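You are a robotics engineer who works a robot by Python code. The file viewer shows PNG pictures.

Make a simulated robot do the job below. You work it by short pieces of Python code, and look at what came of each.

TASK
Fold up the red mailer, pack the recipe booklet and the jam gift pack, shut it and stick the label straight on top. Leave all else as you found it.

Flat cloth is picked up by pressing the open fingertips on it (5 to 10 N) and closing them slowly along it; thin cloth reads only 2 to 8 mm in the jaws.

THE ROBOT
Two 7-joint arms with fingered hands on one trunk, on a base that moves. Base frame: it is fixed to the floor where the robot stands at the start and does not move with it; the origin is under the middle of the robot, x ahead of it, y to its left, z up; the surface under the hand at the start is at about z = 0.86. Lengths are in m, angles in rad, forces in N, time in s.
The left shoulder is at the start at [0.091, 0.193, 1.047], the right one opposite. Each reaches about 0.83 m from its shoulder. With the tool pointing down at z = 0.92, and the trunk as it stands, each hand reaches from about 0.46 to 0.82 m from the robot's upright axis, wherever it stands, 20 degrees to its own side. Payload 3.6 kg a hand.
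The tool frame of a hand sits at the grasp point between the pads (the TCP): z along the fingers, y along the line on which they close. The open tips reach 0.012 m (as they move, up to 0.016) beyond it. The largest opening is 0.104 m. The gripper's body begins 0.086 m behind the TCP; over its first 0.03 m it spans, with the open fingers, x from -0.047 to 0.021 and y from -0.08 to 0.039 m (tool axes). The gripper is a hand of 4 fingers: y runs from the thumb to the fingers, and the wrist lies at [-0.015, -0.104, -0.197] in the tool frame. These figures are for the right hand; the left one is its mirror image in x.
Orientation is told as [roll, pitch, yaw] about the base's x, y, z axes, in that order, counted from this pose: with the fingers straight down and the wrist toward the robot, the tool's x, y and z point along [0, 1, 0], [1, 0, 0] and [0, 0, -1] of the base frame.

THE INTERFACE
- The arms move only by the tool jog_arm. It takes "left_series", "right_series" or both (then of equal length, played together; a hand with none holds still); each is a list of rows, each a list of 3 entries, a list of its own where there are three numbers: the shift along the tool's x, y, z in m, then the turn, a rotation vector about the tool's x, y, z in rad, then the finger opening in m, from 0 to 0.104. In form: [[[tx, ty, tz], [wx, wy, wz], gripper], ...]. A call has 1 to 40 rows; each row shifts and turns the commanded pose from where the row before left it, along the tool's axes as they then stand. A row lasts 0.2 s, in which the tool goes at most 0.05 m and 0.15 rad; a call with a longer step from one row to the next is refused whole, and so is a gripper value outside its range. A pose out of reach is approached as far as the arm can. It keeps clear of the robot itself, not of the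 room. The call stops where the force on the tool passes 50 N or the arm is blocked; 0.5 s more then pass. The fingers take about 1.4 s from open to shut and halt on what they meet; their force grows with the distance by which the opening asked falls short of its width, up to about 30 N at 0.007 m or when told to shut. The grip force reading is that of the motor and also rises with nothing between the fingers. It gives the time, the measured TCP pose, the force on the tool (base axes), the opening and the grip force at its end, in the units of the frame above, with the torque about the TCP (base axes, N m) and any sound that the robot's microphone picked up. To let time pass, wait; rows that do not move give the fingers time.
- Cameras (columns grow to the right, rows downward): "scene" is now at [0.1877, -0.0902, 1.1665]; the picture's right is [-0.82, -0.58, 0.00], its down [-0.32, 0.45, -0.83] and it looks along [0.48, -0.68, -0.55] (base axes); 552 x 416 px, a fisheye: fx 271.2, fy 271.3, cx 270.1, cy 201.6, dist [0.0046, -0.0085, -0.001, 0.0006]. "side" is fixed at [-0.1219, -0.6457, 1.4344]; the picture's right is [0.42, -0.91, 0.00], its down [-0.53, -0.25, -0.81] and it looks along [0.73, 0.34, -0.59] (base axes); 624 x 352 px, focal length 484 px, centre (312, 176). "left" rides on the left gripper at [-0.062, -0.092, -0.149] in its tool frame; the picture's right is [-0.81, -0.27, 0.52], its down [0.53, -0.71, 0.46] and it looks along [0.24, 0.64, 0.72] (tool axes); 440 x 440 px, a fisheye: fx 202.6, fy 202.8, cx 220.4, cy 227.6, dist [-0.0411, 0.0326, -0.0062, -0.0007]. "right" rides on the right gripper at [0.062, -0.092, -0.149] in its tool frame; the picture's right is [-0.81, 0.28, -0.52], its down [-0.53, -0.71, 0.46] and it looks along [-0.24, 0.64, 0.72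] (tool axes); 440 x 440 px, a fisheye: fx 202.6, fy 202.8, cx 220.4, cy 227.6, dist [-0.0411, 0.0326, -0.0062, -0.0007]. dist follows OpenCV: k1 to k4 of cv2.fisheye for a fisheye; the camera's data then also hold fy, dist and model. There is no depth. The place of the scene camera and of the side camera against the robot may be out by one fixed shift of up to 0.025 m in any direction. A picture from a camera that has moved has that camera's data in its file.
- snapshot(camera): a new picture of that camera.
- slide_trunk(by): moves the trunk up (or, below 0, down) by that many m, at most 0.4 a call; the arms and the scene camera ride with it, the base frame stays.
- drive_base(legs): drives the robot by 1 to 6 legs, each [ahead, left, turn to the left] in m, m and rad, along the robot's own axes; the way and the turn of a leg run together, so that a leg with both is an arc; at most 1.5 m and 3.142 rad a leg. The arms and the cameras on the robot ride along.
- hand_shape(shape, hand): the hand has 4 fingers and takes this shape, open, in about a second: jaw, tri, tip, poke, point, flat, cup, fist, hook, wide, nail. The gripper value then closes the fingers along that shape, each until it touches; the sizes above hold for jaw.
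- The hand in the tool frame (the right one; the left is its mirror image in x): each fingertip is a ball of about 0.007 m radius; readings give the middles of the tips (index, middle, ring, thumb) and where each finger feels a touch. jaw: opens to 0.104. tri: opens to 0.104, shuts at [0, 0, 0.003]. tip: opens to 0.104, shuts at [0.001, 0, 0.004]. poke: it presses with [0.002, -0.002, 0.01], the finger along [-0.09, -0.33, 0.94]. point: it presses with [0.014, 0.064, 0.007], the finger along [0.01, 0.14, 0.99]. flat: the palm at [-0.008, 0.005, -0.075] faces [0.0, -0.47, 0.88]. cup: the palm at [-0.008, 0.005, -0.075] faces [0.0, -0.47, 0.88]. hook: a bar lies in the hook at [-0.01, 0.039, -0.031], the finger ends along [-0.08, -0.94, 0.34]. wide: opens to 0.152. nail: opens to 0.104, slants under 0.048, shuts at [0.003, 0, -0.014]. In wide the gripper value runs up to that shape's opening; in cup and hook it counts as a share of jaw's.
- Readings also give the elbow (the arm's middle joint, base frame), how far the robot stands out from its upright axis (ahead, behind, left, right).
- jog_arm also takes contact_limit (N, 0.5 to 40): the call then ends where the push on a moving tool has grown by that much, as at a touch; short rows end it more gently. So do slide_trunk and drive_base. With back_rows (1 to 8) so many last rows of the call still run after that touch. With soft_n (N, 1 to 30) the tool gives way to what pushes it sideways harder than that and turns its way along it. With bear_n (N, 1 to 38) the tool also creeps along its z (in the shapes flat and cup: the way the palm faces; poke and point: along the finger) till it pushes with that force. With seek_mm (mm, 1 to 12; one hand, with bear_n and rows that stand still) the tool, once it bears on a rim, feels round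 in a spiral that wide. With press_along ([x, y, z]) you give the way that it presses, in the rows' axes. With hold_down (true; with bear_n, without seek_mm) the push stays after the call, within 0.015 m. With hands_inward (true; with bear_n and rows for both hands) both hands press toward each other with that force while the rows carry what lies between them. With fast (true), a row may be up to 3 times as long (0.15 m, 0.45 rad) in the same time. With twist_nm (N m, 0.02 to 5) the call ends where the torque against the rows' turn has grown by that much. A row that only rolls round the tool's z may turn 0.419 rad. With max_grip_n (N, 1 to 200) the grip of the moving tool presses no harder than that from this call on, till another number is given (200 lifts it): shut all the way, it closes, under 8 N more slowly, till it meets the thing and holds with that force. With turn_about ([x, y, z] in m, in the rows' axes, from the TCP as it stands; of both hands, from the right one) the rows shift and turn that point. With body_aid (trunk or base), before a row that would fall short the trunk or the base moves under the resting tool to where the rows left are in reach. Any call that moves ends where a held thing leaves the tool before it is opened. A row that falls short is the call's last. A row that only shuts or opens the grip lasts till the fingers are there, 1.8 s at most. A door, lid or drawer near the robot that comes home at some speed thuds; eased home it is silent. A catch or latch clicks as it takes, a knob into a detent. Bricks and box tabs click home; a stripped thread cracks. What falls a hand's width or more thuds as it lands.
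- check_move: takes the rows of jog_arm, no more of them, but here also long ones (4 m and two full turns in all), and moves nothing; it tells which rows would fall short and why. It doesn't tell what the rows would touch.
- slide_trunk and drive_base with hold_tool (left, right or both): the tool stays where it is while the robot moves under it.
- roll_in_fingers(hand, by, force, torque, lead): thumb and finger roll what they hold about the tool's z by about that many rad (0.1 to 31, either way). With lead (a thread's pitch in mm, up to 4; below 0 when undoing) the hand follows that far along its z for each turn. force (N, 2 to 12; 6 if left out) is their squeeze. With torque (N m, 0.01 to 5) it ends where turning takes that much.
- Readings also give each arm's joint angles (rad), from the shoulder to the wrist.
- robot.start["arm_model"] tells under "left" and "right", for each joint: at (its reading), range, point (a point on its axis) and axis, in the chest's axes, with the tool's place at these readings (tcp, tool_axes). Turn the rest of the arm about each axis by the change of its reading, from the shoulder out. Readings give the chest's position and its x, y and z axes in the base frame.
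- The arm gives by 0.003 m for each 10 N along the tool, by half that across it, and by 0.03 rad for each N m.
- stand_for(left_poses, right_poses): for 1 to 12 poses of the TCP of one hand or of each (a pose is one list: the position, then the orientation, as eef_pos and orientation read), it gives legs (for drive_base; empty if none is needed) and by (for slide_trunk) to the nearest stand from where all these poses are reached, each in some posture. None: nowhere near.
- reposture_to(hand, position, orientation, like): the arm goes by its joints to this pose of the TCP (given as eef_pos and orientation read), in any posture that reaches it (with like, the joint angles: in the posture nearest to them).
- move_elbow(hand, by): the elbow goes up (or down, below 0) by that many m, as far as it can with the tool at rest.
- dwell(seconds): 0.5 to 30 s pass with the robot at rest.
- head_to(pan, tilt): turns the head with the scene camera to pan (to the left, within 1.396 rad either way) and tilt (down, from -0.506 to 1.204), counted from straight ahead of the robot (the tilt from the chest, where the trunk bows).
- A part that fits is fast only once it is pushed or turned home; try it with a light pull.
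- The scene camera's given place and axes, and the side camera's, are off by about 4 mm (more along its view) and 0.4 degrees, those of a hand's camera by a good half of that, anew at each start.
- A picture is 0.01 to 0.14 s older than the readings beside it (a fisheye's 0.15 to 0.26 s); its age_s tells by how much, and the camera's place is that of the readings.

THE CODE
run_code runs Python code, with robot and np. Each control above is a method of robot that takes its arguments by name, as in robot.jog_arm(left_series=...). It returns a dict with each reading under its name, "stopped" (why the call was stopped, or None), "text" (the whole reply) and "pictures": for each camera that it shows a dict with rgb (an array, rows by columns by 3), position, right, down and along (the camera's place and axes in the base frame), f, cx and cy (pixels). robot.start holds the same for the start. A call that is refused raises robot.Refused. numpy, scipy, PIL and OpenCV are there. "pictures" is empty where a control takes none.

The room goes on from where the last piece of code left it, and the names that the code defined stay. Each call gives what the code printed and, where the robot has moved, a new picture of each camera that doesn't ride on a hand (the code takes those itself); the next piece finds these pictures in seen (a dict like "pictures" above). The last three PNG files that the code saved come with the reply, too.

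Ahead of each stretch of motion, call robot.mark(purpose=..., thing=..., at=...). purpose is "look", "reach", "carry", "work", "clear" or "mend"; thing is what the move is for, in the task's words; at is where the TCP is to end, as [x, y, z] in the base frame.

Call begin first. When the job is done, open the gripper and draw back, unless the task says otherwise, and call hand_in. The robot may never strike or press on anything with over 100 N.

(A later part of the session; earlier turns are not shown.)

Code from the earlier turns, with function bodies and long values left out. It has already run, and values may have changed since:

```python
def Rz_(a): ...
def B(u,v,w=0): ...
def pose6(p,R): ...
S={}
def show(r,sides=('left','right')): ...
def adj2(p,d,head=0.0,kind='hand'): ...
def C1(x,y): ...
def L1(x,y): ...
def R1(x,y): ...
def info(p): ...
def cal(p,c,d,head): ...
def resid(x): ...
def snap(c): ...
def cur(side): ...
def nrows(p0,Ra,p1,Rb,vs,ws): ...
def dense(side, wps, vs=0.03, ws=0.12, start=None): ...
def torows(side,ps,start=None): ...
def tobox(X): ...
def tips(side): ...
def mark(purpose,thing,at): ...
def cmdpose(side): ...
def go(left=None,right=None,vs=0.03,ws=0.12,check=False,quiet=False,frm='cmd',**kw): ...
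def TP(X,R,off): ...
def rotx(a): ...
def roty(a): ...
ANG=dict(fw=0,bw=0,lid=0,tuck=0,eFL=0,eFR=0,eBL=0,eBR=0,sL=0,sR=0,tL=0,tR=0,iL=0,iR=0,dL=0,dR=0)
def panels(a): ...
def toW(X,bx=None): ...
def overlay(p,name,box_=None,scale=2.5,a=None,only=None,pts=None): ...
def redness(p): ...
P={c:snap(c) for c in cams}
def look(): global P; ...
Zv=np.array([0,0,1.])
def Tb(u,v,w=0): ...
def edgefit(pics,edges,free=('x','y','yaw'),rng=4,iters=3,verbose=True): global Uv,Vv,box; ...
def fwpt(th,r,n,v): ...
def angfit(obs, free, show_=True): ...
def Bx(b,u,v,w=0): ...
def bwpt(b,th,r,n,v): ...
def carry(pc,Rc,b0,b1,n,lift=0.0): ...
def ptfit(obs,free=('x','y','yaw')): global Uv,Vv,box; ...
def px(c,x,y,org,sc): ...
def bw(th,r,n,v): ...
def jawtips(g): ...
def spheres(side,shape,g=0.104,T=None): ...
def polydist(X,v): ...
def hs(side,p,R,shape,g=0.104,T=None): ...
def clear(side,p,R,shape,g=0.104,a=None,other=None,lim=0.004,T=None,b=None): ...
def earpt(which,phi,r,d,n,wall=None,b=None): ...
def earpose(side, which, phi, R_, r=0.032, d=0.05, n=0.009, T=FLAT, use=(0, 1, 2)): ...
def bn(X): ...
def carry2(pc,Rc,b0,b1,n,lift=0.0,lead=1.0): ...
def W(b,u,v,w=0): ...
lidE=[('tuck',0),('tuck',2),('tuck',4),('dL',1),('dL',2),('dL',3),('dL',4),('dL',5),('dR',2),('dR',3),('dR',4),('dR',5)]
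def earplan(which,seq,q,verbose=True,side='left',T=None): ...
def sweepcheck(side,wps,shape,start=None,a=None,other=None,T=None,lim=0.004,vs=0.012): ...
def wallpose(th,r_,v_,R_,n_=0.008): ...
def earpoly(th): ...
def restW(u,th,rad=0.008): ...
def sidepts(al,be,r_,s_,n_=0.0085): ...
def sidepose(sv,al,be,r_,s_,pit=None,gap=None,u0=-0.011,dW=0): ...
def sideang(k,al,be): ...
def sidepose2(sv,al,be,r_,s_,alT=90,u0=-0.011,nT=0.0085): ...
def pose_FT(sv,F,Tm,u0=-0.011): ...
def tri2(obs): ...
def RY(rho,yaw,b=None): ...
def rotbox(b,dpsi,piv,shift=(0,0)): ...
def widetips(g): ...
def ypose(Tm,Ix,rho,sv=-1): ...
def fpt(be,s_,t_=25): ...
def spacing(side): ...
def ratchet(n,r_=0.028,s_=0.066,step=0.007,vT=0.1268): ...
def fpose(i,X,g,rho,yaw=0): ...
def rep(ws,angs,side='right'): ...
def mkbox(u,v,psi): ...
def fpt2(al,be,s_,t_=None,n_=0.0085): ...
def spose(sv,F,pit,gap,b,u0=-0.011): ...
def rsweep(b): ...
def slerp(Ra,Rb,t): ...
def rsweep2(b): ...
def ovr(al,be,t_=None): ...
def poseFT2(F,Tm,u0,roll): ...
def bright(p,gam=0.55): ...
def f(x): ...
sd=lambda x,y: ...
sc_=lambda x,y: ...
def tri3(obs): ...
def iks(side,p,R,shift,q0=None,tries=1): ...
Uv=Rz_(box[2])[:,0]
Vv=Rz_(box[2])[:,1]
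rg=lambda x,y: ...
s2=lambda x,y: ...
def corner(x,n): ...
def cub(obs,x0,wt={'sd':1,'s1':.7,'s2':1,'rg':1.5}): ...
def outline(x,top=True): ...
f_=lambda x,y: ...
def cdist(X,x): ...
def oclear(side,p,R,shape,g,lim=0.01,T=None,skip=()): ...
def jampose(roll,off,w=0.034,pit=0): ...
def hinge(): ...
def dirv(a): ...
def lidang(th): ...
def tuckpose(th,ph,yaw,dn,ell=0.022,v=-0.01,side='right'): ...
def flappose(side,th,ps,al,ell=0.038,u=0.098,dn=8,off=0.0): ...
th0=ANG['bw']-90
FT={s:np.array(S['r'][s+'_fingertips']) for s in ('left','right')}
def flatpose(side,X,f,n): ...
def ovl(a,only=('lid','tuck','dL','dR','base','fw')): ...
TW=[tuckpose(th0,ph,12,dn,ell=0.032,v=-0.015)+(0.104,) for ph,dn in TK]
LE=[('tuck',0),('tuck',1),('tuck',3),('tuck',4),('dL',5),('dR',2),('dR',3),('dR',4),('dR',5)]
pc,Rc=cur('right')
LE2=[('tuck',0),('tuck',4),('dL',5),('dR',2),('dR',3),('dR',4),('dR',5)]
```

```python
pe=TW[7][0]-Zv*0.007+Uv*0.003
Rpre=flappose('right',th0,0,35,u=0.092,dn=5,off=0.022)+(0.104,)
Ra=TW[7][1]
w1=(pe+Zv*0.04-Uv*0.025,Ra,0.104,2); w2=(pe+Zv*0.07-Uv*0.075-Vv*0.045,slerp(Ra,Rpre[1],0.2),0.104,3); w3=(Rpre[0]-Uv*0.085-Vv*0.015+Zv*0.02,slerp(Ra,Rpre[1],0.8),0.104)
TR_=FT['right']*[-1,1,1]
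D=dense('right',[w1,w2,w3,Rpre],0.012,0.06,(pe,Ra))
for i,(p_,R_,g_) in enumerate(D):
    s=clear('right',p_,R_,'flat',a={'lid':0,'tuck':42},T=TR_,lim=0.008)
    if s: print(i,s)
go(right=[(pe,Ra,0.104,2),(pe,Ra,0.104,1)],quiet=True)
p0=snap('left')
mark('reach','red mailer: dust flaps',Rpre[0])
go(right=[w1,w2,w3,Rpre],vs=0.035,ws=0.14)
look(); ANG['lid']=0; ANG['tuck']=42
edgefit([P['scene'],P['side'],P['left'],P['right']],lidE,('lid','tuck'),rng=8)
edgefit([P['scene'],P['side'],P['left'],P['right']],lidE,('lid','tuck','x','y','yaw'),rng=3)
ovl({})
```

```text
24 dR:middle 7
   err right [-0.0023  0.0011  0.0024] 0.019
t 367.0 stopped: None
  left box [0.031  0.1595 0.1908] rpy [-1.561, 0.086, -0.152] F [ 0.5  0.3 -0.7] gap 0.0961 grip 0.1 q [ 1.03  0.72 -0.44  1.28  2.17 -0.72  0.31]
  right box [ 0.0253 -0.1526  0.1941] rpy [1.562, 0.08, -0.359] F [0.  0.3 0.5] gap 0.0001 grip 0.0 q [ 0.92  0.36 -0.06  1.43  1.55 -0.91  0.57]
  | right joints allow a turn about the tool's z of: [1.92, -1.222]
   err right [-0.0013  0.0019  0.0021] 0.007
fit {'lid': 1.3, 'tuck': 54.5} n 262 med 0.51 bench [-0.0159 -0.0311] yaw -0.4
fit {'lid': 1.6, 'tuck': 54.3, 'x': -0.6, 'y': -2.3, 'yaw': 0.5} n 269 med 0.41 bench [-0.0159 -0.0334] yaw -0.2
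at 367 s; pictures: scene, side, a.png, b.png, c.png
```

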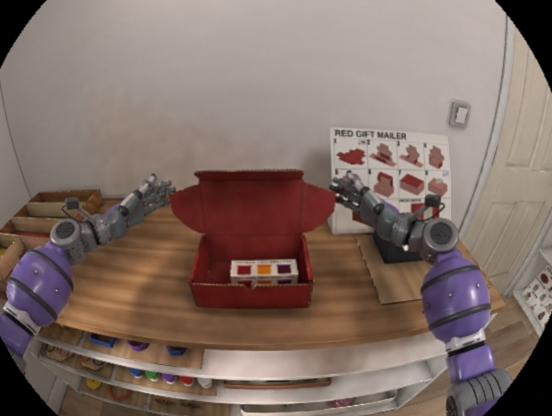

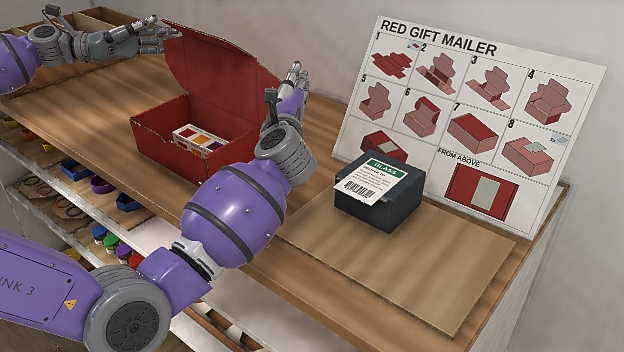

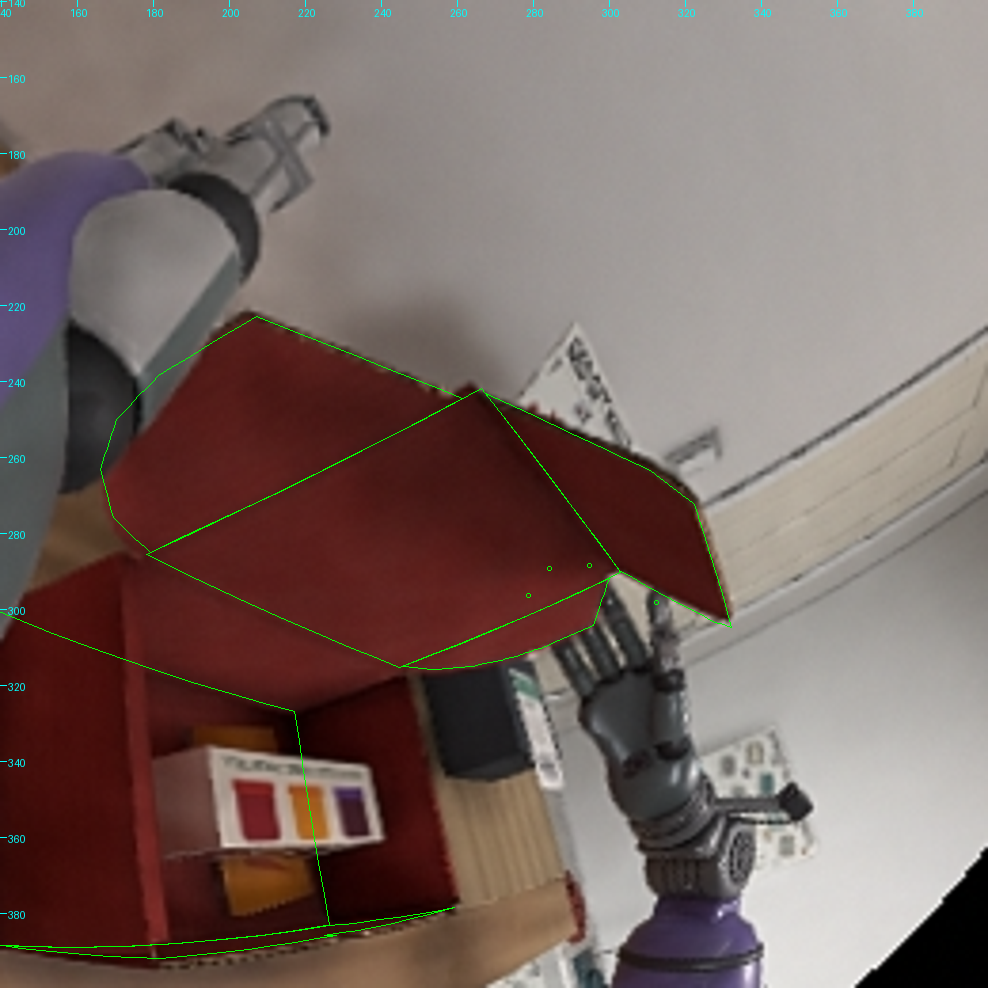

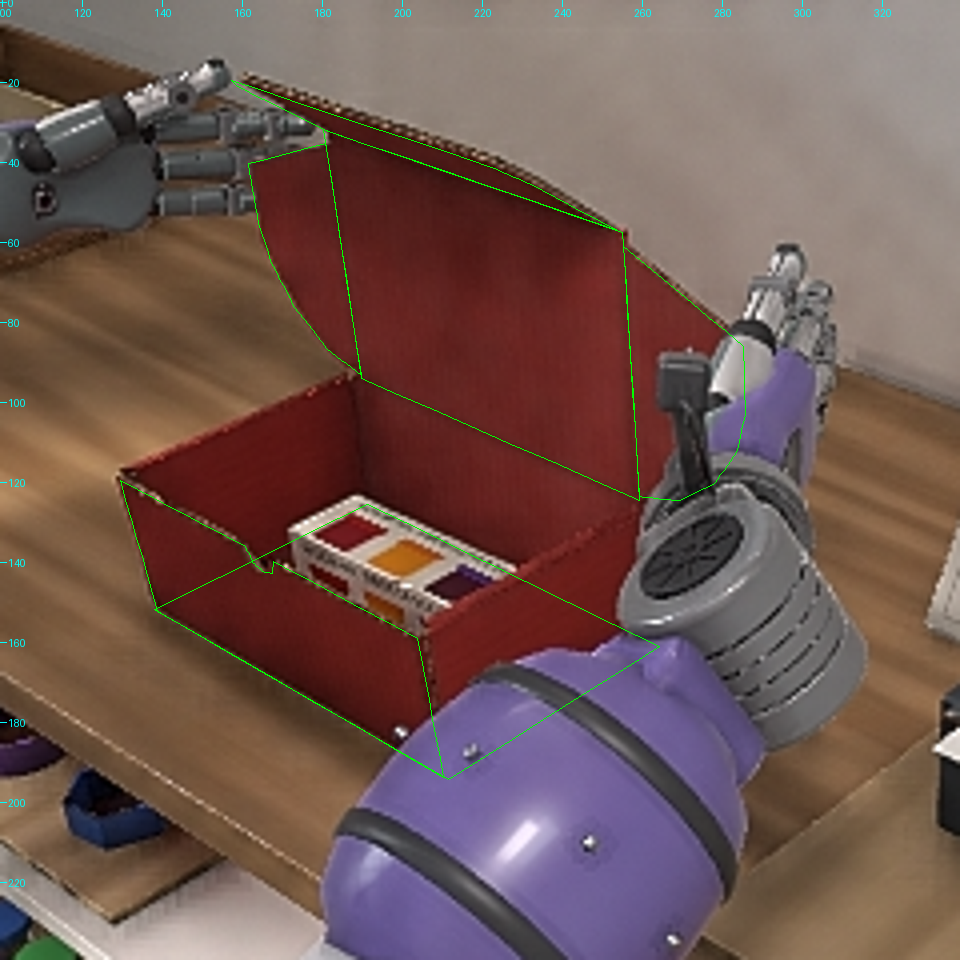

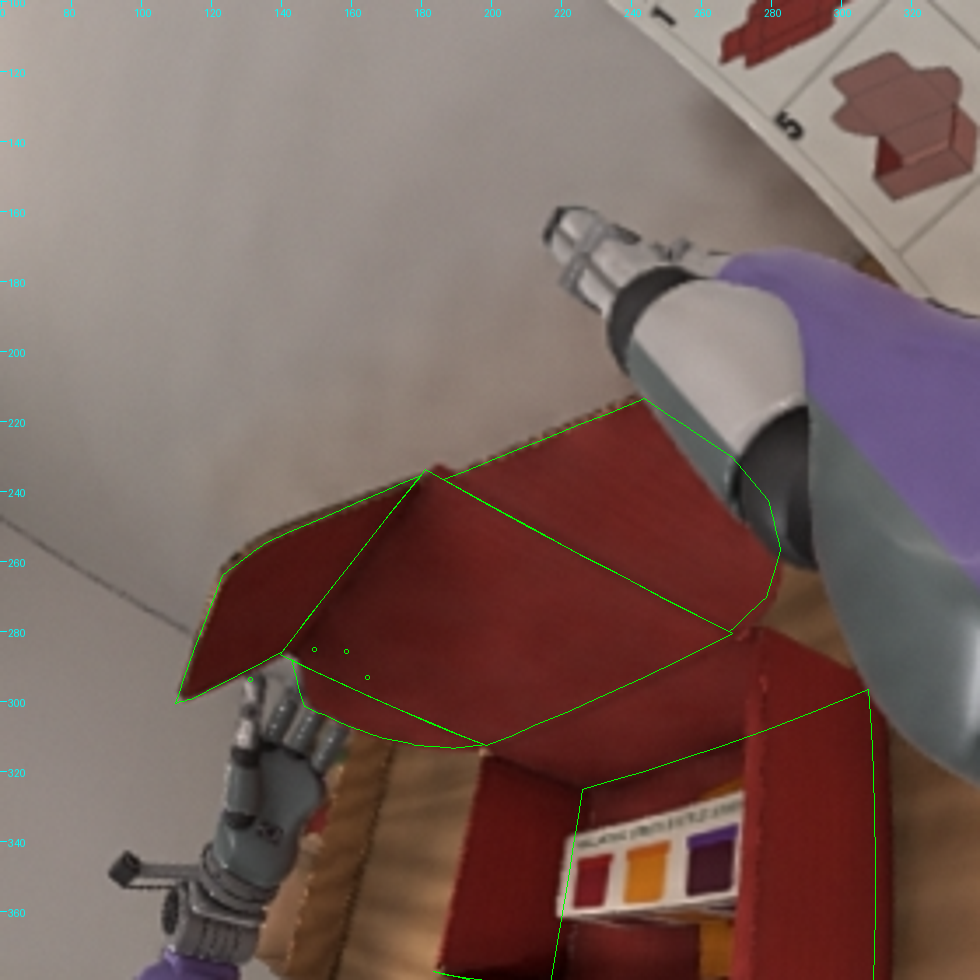

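```python
box=mkbox(-0.0159,-0.0323,-0.3); Uv=Rz_(box[2])[:,0]; Vv=Rz_(box[2])[:,1]
th0=0.0
FK=[(0,0,35,0.09,5),(0,18,33,0.09,5),(0,36,30,0.09,5),(0,54,27,0.092,5),(0,72,24,0.094,6),(0,86,22,0.097,8),(0,98,22,0.10,8),(12,98,22,0.10,12),(26,98,22,0.10,16),(40,97,22,0.10,20),(52,96,22,0.10,24)]
FW={s:[flappose(s,th,ps,al,ell=0.036,u=u,dn=dn)+(0.104,) for th,ps,al,u,dn in FK] for s in ('left','right')}
mark('work','red mailer: fold both dust flaps in',FW['right'][6][0])
go(left=[FW['left'][0]+(2,),FW['left'][1]+(2,),FW['left'][2]+(2,),FW['left'][3]+(2,)],right=[FW['right'][0]+(2,),FW['right'][1]+(2,),FW['right'][2]+(2,),FW['right'][3]+(2,)])
print(tips('left'),tips('right'))
look(); ANG.update({'dL':50,'dR':50,'lid':3})
def ovl(a,only=('lid','tuck','dL','dR','base','fw')):
    aa=dict(ANG); aa.update(a)
    overlay(P['left'],'a.png',(140,140,400,400),3.8,a=aa,only=only)
    overlay(P['scene'],'b.png',(150,130,350,330),4.8,a=aa,only=only)
    overlay(P['right'],'c.png',(40,140,300,400),3.8,a=aa,only=only)
ovl({})
```

```text
t 369.2 stopped: None
  left box [-0.0416  0.0979  0.1936] rpy [-1.544, 0.087, -0.005] F [0.2 2.8 0.7] gap 0.0961 grip 0.0 q [ 1.13  1.09 -1.02  1.89  1.9   0.06  0.88]
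  right box [-0.0435 -0.0991  0.1915] rpy [1.546, 0.08, -0.501] F [-1.1 -2.2 -0.5] gap 0.0001 grip 0.0 q [ 0.64  0.31 -0.1   1.92  1.09 -0.74  1.02]
  | left_touch: [-, -, [0.032, 0.0635, -0.0492], -]
  | right_touch: [-, -, [-0.0319, 0.063, -0.0478], -]
  | left joints allow a turn about the tool's z of: [0.0, 0.0]
  | right joints allow a turn about the tool's z of: [2.618, -0.349]
   err left [ 0.0019  0.0002 -0.0004] 0.006
   err right [-0.0002 -0.0006 -0.0024] 0.007
[[0.0463 0.1452 0.1971]
 [0.0548 0.143  0.1741]
 [0.0431 0.1441 0.1539]
 [0.0068 0.1569 0.2307]] [[ 0.045  -0.1479  0.1966]
 [ 0.0529 -0.1425  0.1737]
 [ 0.0415 -0.1452  0.1512]
 [ 0.0037 -0.1581  0.2295]]
at 369 s; pictures: scene, side, a.png, b.png, c.png
```

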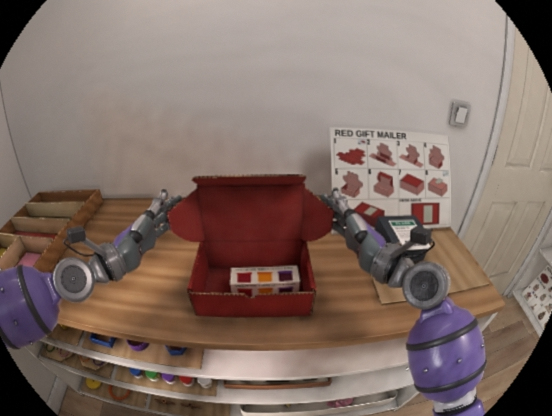

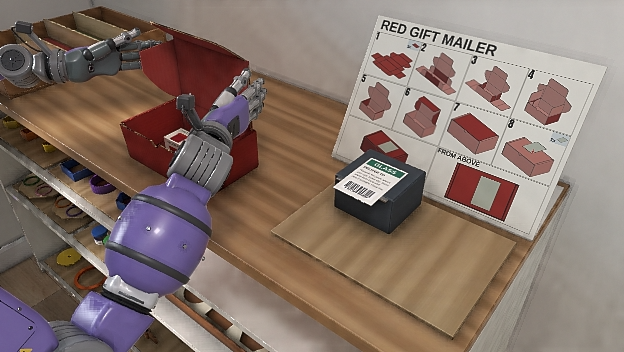

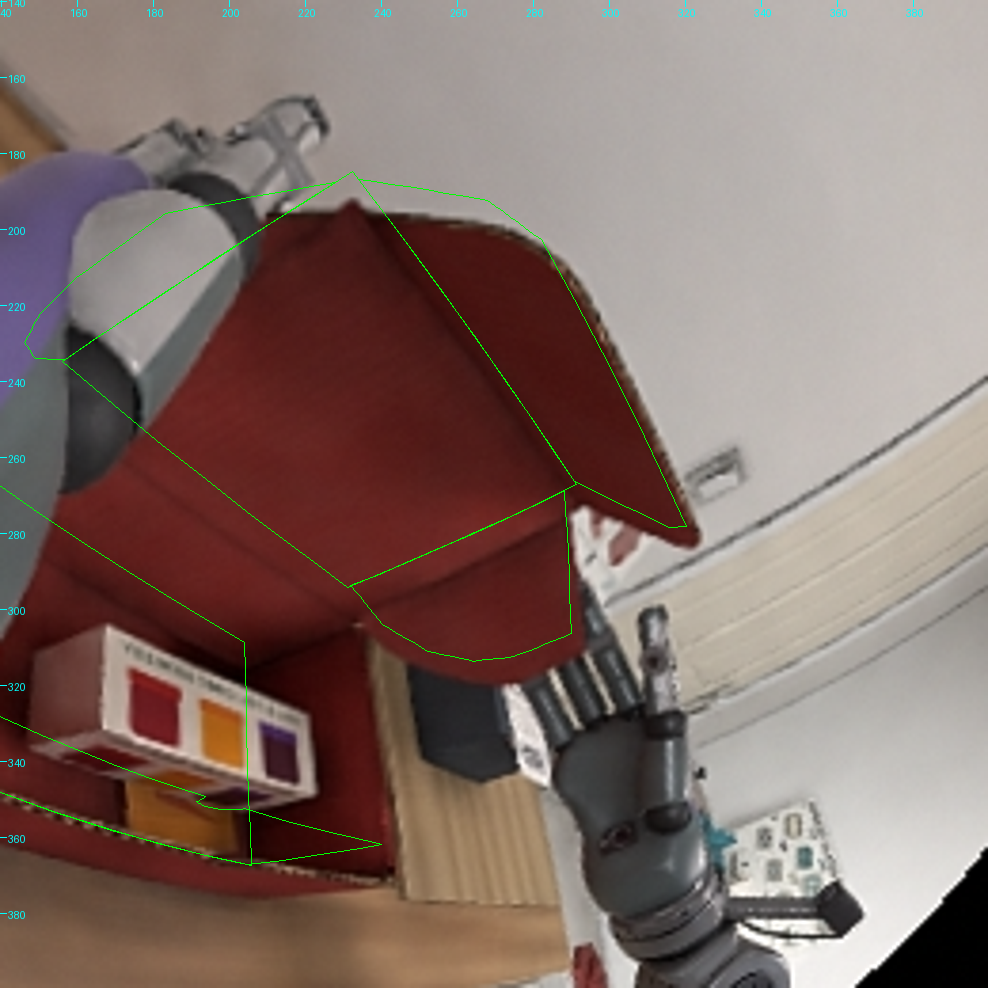

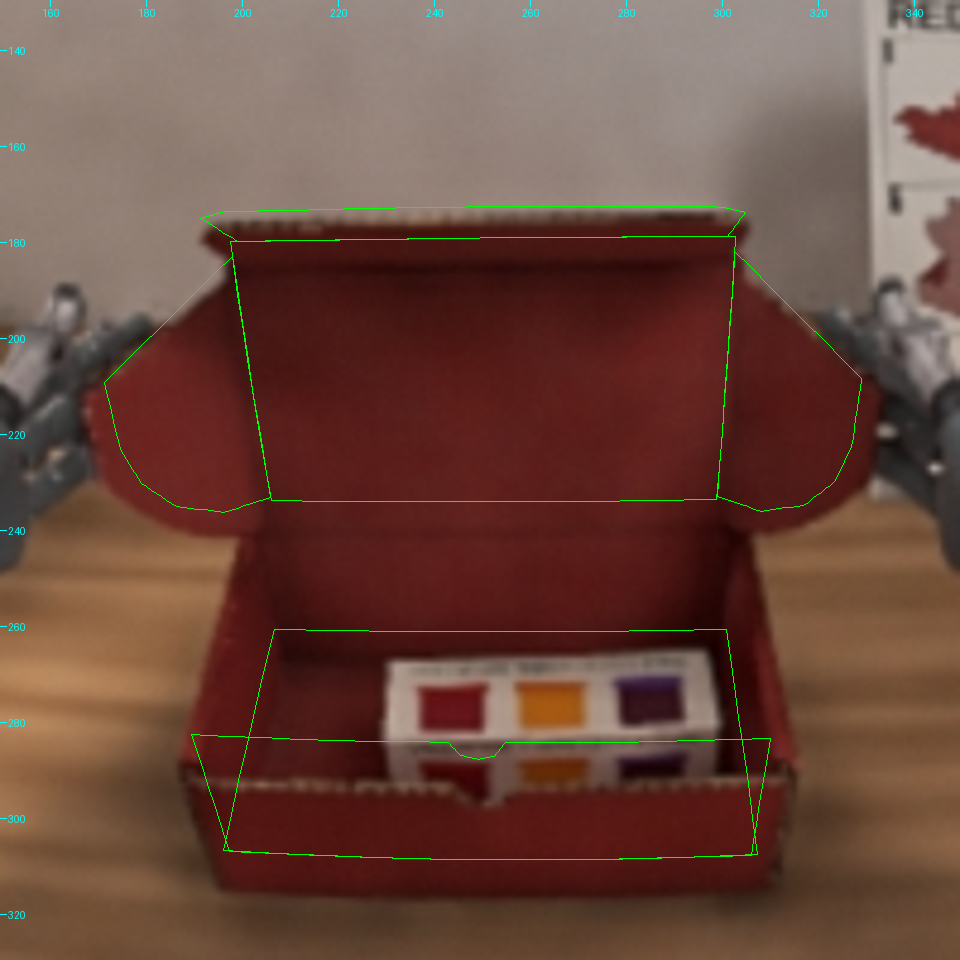

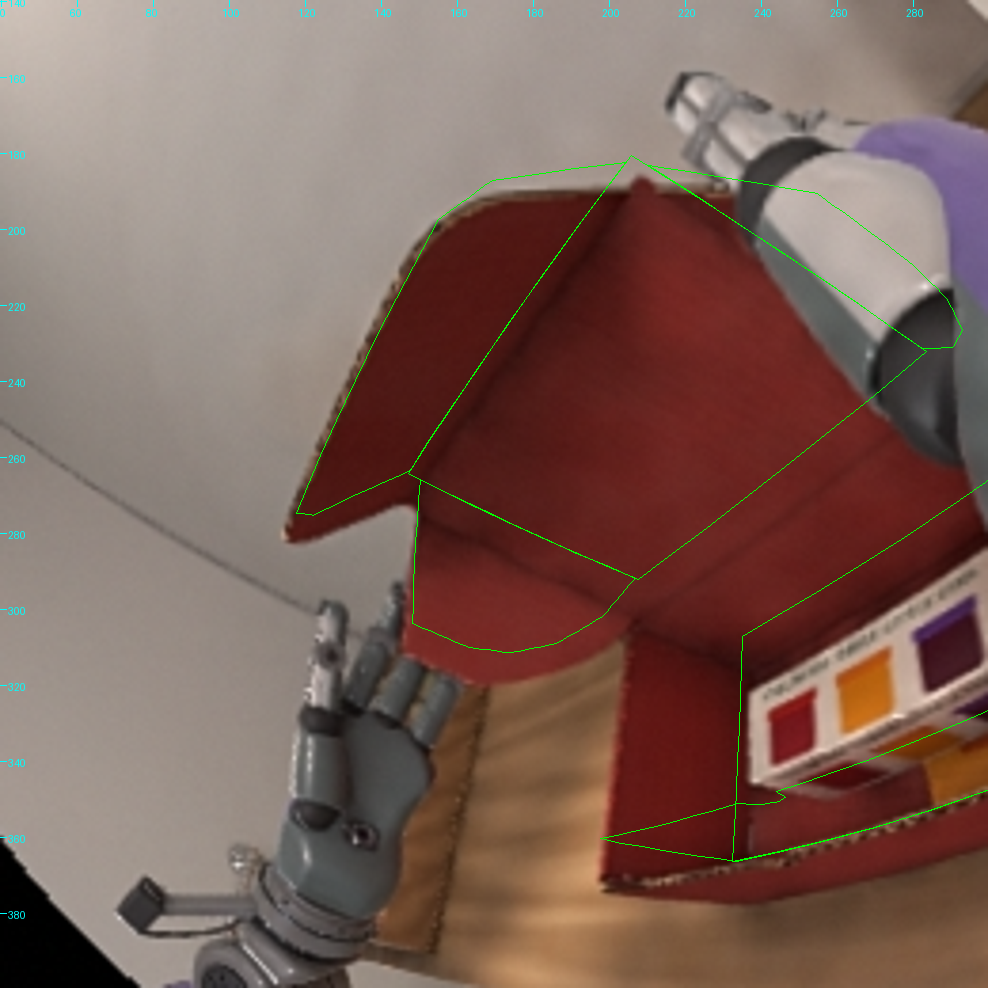

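```python
box=mkbox(-0.036,-0.0323,-0.3); ANG.update({'dL':47,'dR':47,'lid':0})
AE=[('tuck',0),('tuck',2),('tuck',4),('dL',0),('dL',1),('dL',2),('dL',5),('dR',0),('dR',1),('dR',2),('dR',5),('fw',8),('fw',0),('fw',7)]
PP=lambda:[P['scene'],P['side'],P['left'],P['right']]
edgefit(PP(),AE,('x','y','yaw','lid','dL','dR'),rng=6)
edgefit(PP(),AE,('x','y','yaw','lid','dL','dR','tuck'),rng=3)
ovl({})
for s in ('left','right'):
    pc,Rc=cur(s); print(tobox(pc+Rc@np.array([t for t in S['r'][s+'_touch'] if t is not None and len(t)==3][0])).round(4),tips(s)[1])
print(panels(ANG)['dL'].round(3))
```

```text
fit {'x': -0.7, 'y': -0.6, 'yaw': 1.8, 'lid': 2.1, 'dL': 42.1, 'dR': 45.9} n 246 med 0.62 bench [-0.0366 -0.0331] yaw 0.7
fit {'x': -0.4, 'y': 0.1, 'yaw': -0.1, 'lid': 1.5, 'dL': 44.4, 'dR': 47.1, 'tuck': 55.3} n 262 med 0.59 bench [-0.0369 -0.033 ] yaw 0.6
[0.0286 0.1616 0.1575] [0.0782 0.1425 0.1741]
[ 0.0215 -0.1605  0.1559] [ 0.0716 -0.1429  0.1737]
[[0.076 0.107 0.085]
 [0.056 0.128 0.093]
 [0.04  0.145 0.111]
 [0.029 0.155 0.133]
 [0.025 0.16  0.155]
 [0.026 0.16  0.189]
 [0.077 0.107 0.217]]
at 369 s; pictures: a.png, b.png, c.png
```

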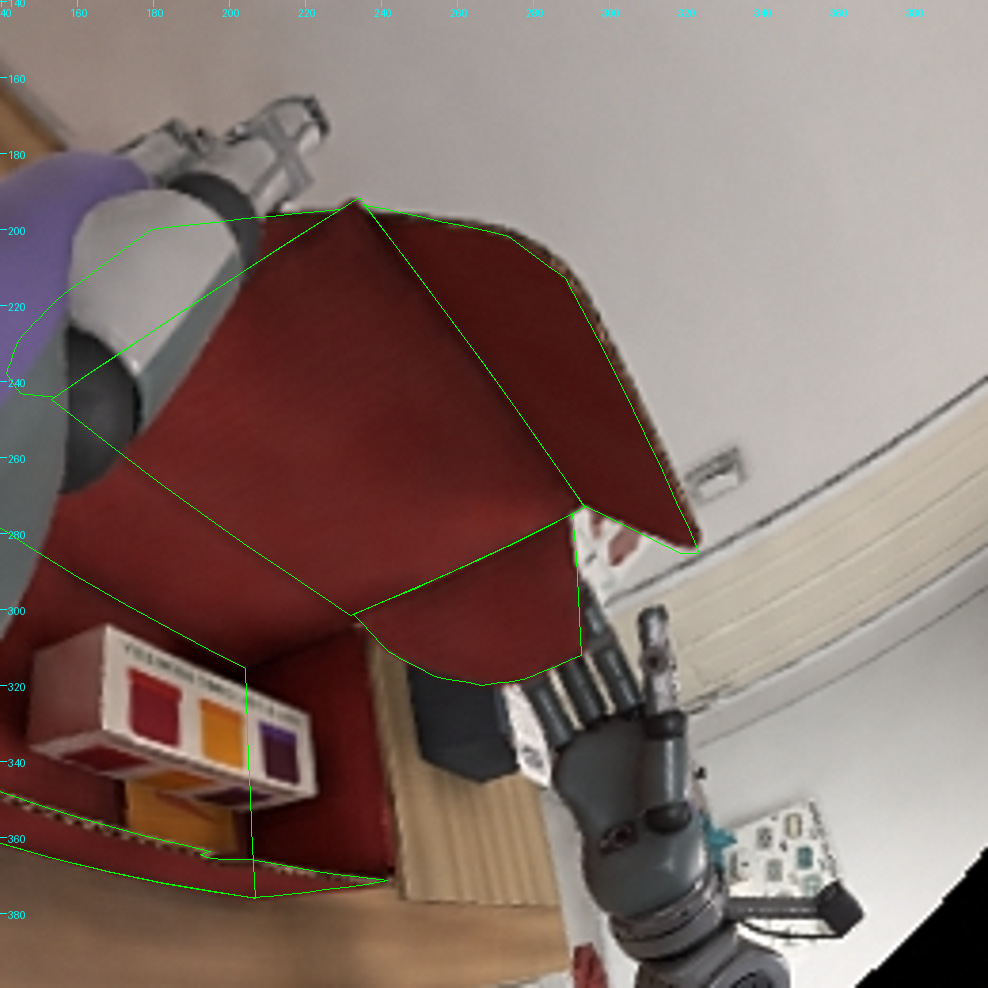

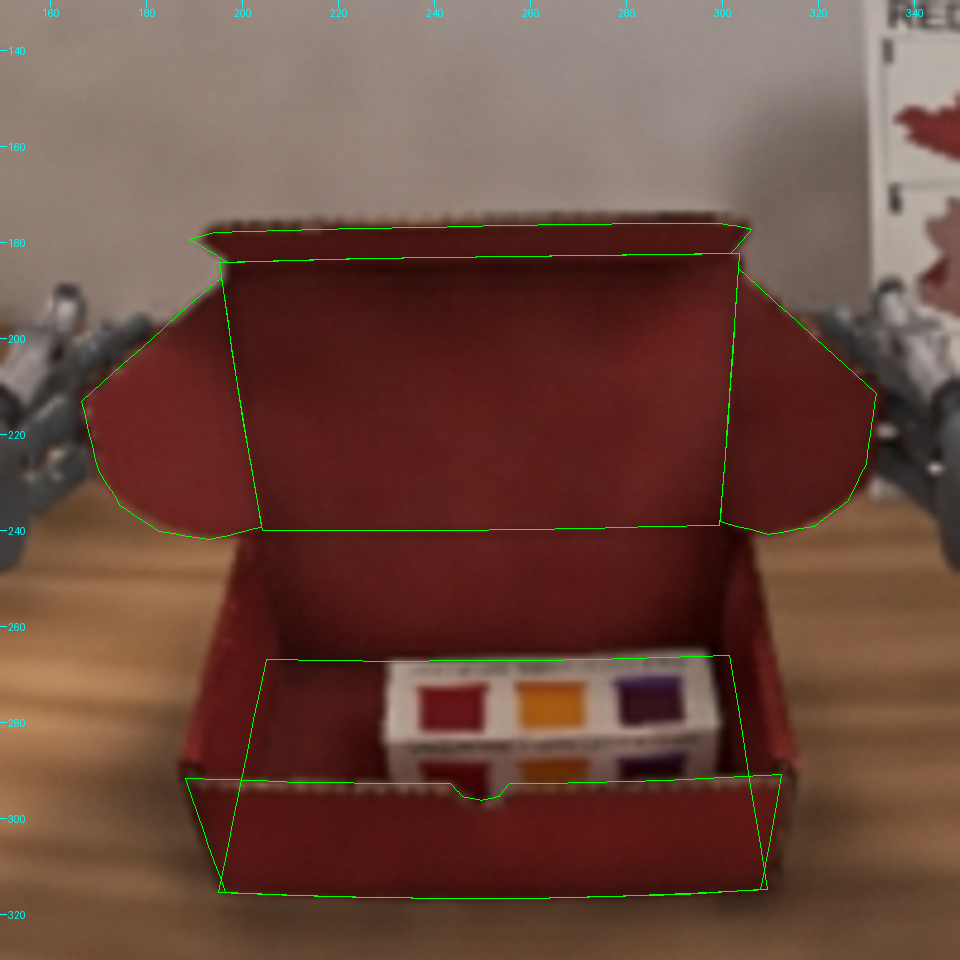

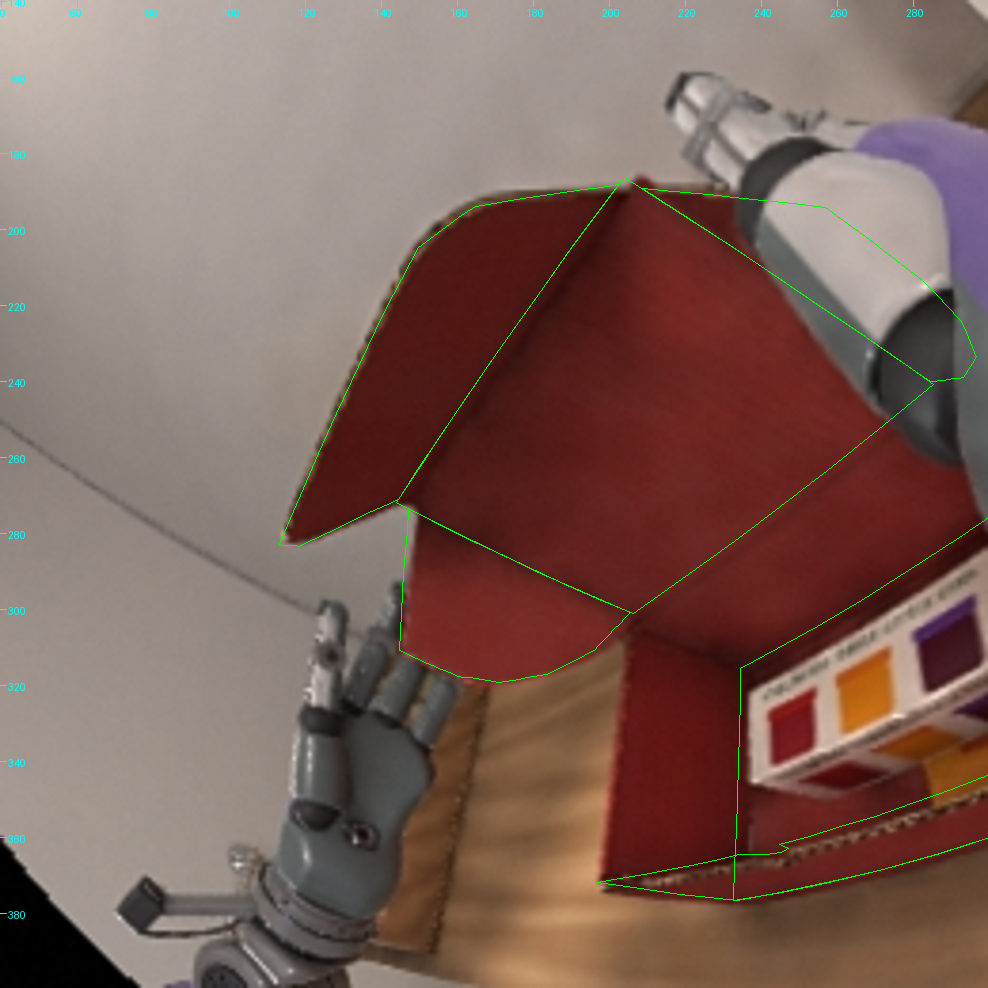

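```python
def both(K,n=None):
    out={}
    for s in ('left','right'):
        out[s]=[flappose(s,th,ps,al,ell=el,u=u,dn=dn,off=off)+((0.104,nn) if nn else (0.104,)) for th,ps,al,el,u,dn,off,nn in K]
    return out
K1=[(0,31,27,0.048,0.091,5,0.001,1),(0,22,24,0.036,0.091,5,0.006,1),(0,24,22,0.026,0.091,5,0.002,1)]
K2=[(0,38,21,0.027,0.091,5,-0.001,2),(0,54,20,0.028,0.092,5,-0.002,1),(0,69,20,0.029,0.093,6,-0.002,1)]
K3=[(0,84,22,0.030,0.096,8,-0.001,1),(0,98,23,0.031,0.099,8,-0.002,2)]
K4=[(12,98,23,0.031,0.099,12,-0.002,2),(26,98,23,0.031,0.099,16,-0.002,2),(40,97,23,0.031,0.099,20,-0.002,2),(49,97,23,0.031,0.099,23,-0.002,2)]
go(**both(K1+K2+K3+K4),check=True)
mark('mend','red mailer: reseat on the dust flaps',both(K1)['right'][-1][0])
go(**both(K1),quiet=True)
mark('work','red mailer: fold both dust flaps in',both(K3)['right'][-1][0])
go(**both(K2+K3))
print(tips('left'),tips('right'))
look(); ANG.update({'dL':92,'dR':92,'lid':2})
ovl({})
```

```text
18 rows: every row is in reach
left 
   err left [ 0.002  -0.0003  0.0002] 0.005
   err right [ 0.0006 -0.0001 -0.0009] 0.005
t 372.2 stopped: None
  left box [-0.0588  0.0567  0.2058] rpy [-1.525, 0.131, 0.085] F [ 0.4  1.5 -0.8] gap 0.0 grip 0.0 q [ 1.52  1.14 -1.55  2.17  2.59  0.48  0.33]
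  right box [-0.0592 -0.0581  0.2068] rpy [1.529, 0.137, -0.561] F [ 1.4 -1.8 -1.2] gap 0.0001 grip 0.1 q [ 0.57  0.22 -0.15  2.14  0.73 -0.84  1.33]
  | left_touch: [-, -, [0.033, 0.0938, -0.015], -]
  | right_touch: [-, [-0.0112, 0.106, -0.0145], [-0.0327, 0.0964, -0.0176], -]
  | left joints allow a turn about the tool's z of: [5.934, -0.175]
  | right joints allow a turn about the tool's z of: [2.094, -0.524]
   err left [-0.      0.0002 -0.0001] 0.005
   err right [-0.0005 -0.0008  0.0009] 0.009
[[ 0.0246  0.1056  0.2061]
 [ 0.0331  0.1087  0.1821]
 [ 0.0197  0.1054  0.1612]
 [-0.0141  0.1184  0.24  ]] [[ 0.0256 -0.1135  0.2068]
 [ 0.0327 -0.1121  0.1825]
 [ 0.0201 -0.1103  0.1618]
 [-0.0144 -0.1206  0.242 ]]
at 372 s; pictures: scene, side, a.png, b.png, c.png
```

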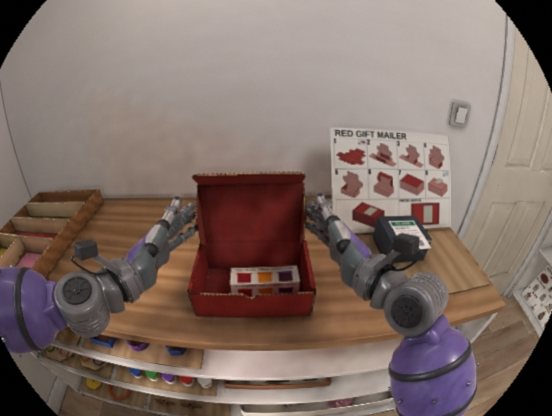

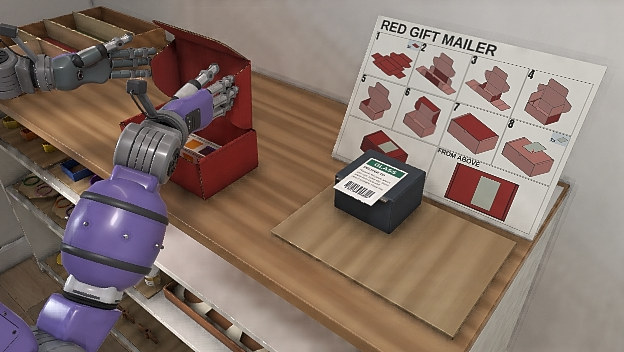

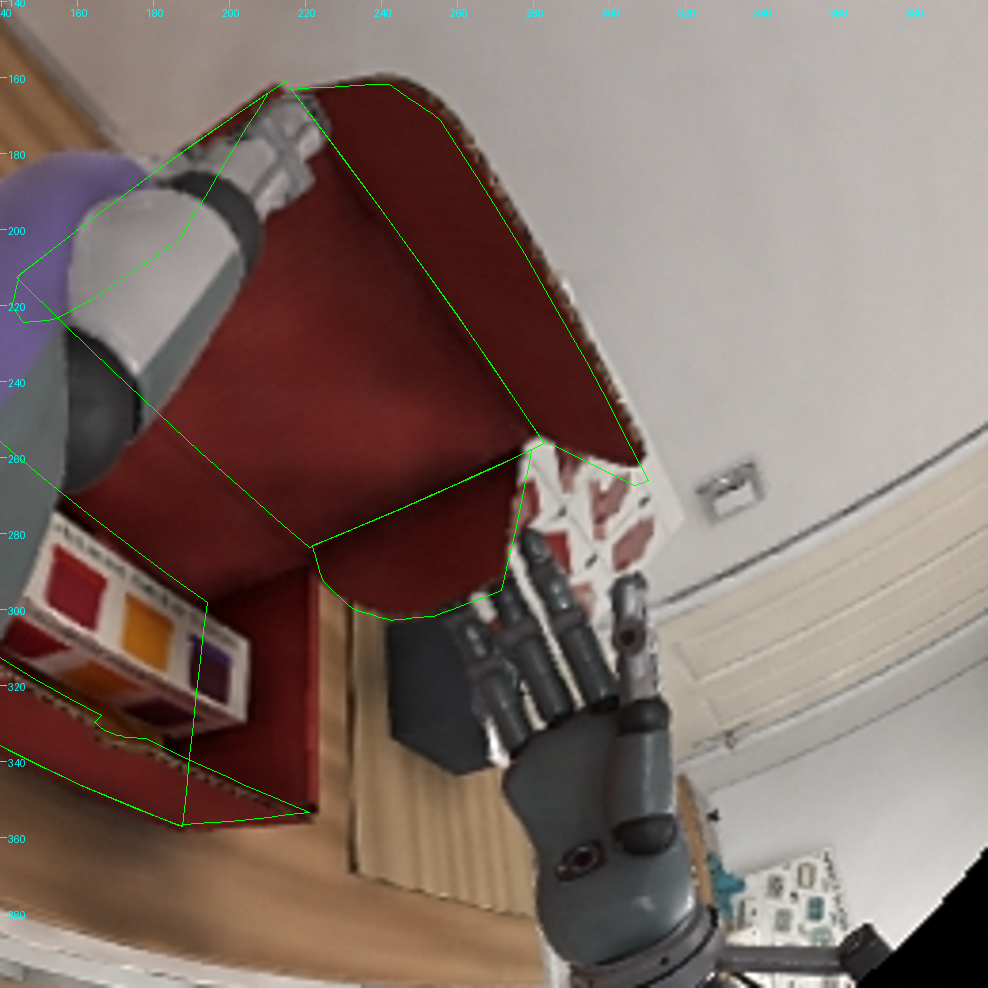

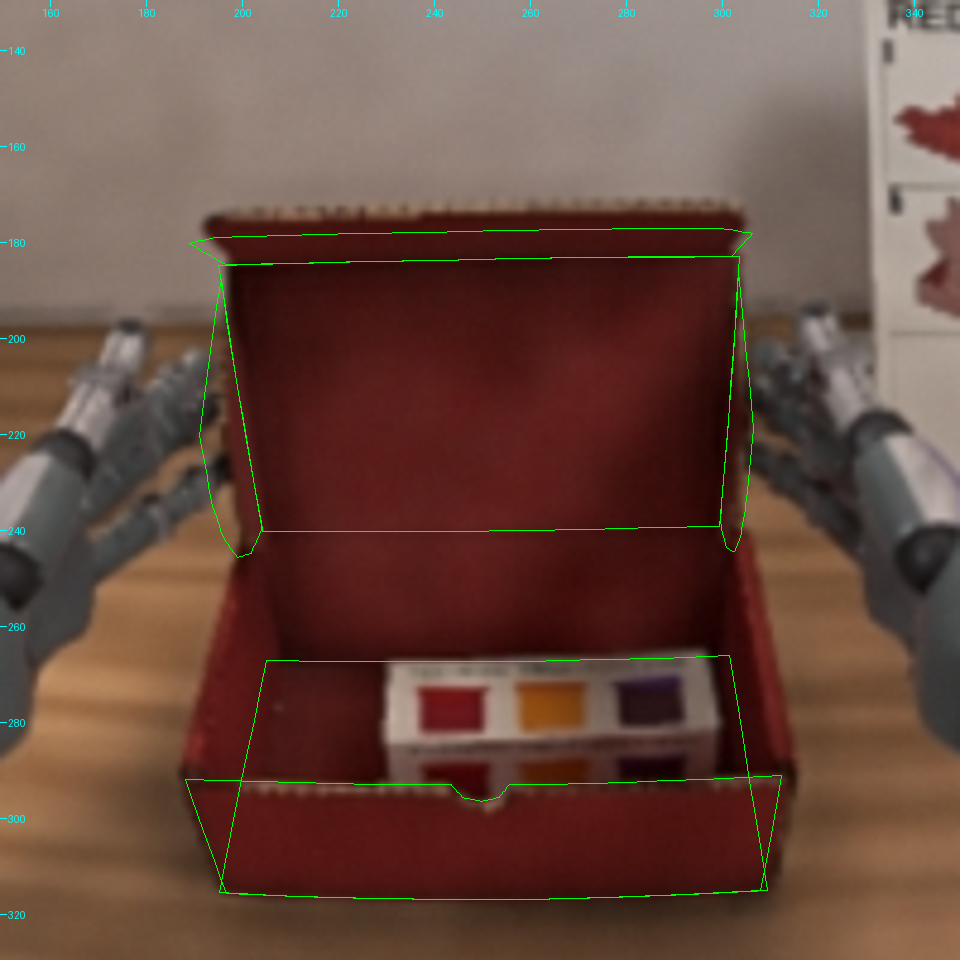

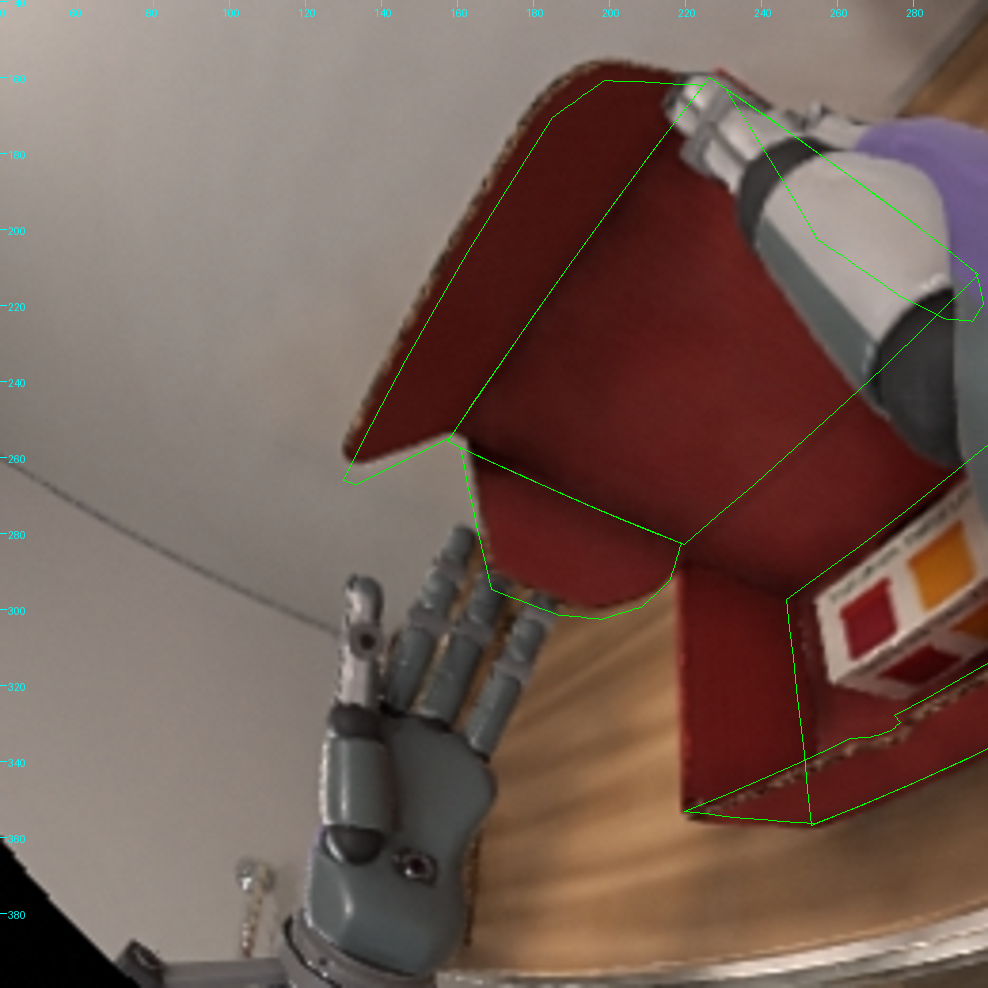

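```python
ANG.update({'dL':100,'dR':96,'tuck':50})
AE2=[('tuck',0),('tuck',2),('tuck',4),('dL',0),('dL',1),('dL',2),('dR',0),('dR',1),('dR',2),('fw',8),('fw',0),('fw',7)]
edgefit(PP(),AE2,('x','y','yaw','lid','tuck'),rng=4)
def flap2(side,th,vv,al,u=0.099,d=0.043,dn=8,ro=4):
    sv=1 if side=='left' else -1; Vs=np.array([0,sv,0.]); a=np.radians(al); dd=np.radians(dn); fu=np.array([np.cos(dd),0,-np.sin(dd)]); up=np.array([np.sin(dd),0,np.cos(dd)])
    f=np.cos(a)*fu-np.sin(a)*Vs; n=-np.sin(a)*fu-np.cos(a)*Vs; n=n*np.cos(np.radians(ro))-up*np.sin(np.radians(ro))
    return flatpose(side,hinge()+u*dirv(th)+d*dirv(th+90)+vv*Vs,f,n)
print(tips('left')[1],tips('right')[1],hinge())
K=[(0,30,8,2),(8,30,10,2),(16,30,12,2)]
W2={s:[flap2(s,th,0.1085,al,dn=dn)+(0.104,n) for th,al,dn,n in K] for s in ('left','right')}
mark('work','red mailer: bring the lid down with the flaps inside',flap2('right',52,0.11,30)[0])
go(**W2)
print(tips('left'),tips('right'))
look(); ANG.update({'lid':17})
edgefit(PP(),AE2,('x','y','yaw','lid'),rng=7)
ovl({})
```

```text
fit {'x': -3.1, 'y': -0.9, 'yaw': -0.2, 'lid': -1.8, 'tuck': 56.2} n 186 med 0.48 bench [-0.0397 -0.0347] yaw 0.5
[0.0357 0.1104 0.1821] [ 0.0358 -0.1104  0.1825] [0.07581335 0.         0.08294528]
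t 374.0 stopped: None
  left box [-0.09    0.0685  0.1911] rpy [-1.472, 0.157, -0.039] F [-0.6  1.6 -0.7] gap 0.0 grip 0.0 q [ 1.49  1.24 -1.53  2.18  2.49  0.28  0.39]
  right box [-0.0889 -0.0712  0.193 ] rpy [1.474, 0.152, -0.439] F [ 0.  -0.9  0.1] gap 0.0001 grip 0.0 q [ 0.52  0.39 -0.13  2.17  0.98 -0.85  1.24]
  | left_touch: [-, [0.0107, 0.1052, -0.0128], -, -]
  | right_touch: [-, [-0.0087, 0.1038, -0.0135], -, -]
  | left joints allow a turn about the tool's z of: [0.175, -0.175]
  | right joints allow a turn about the tool's z of: [2.094, -0.349]
   err left [-0.      0.     -0.0009] 0.009
   err right [ 0.0009 -0.0021  0.001 ] 0.011
[[-0.001   0.1078  0.1894]
 [ 0.0071  0.1089  0.1667]
 [-0.0062  0.1134  0.1475]
 [-0.0365  0.1223  0.2259]] [[ 0.0025 -0.1149  0.1929]
 [ 0.0073 -0.1111  0.1689]
 [-0.0048 -0.116   0.1483]
 [-0.0353 -0.1255  0.2297]]
fit {'x': 0.5, 'y': -0.1, 'yaw': 0.9, 'lid': 26.0} n 86 med 0.64 bench [-0.0393 -0.0347] yaw 1.0
at 374 s; pictures: scene, side, a.png, b.png, c.png
```

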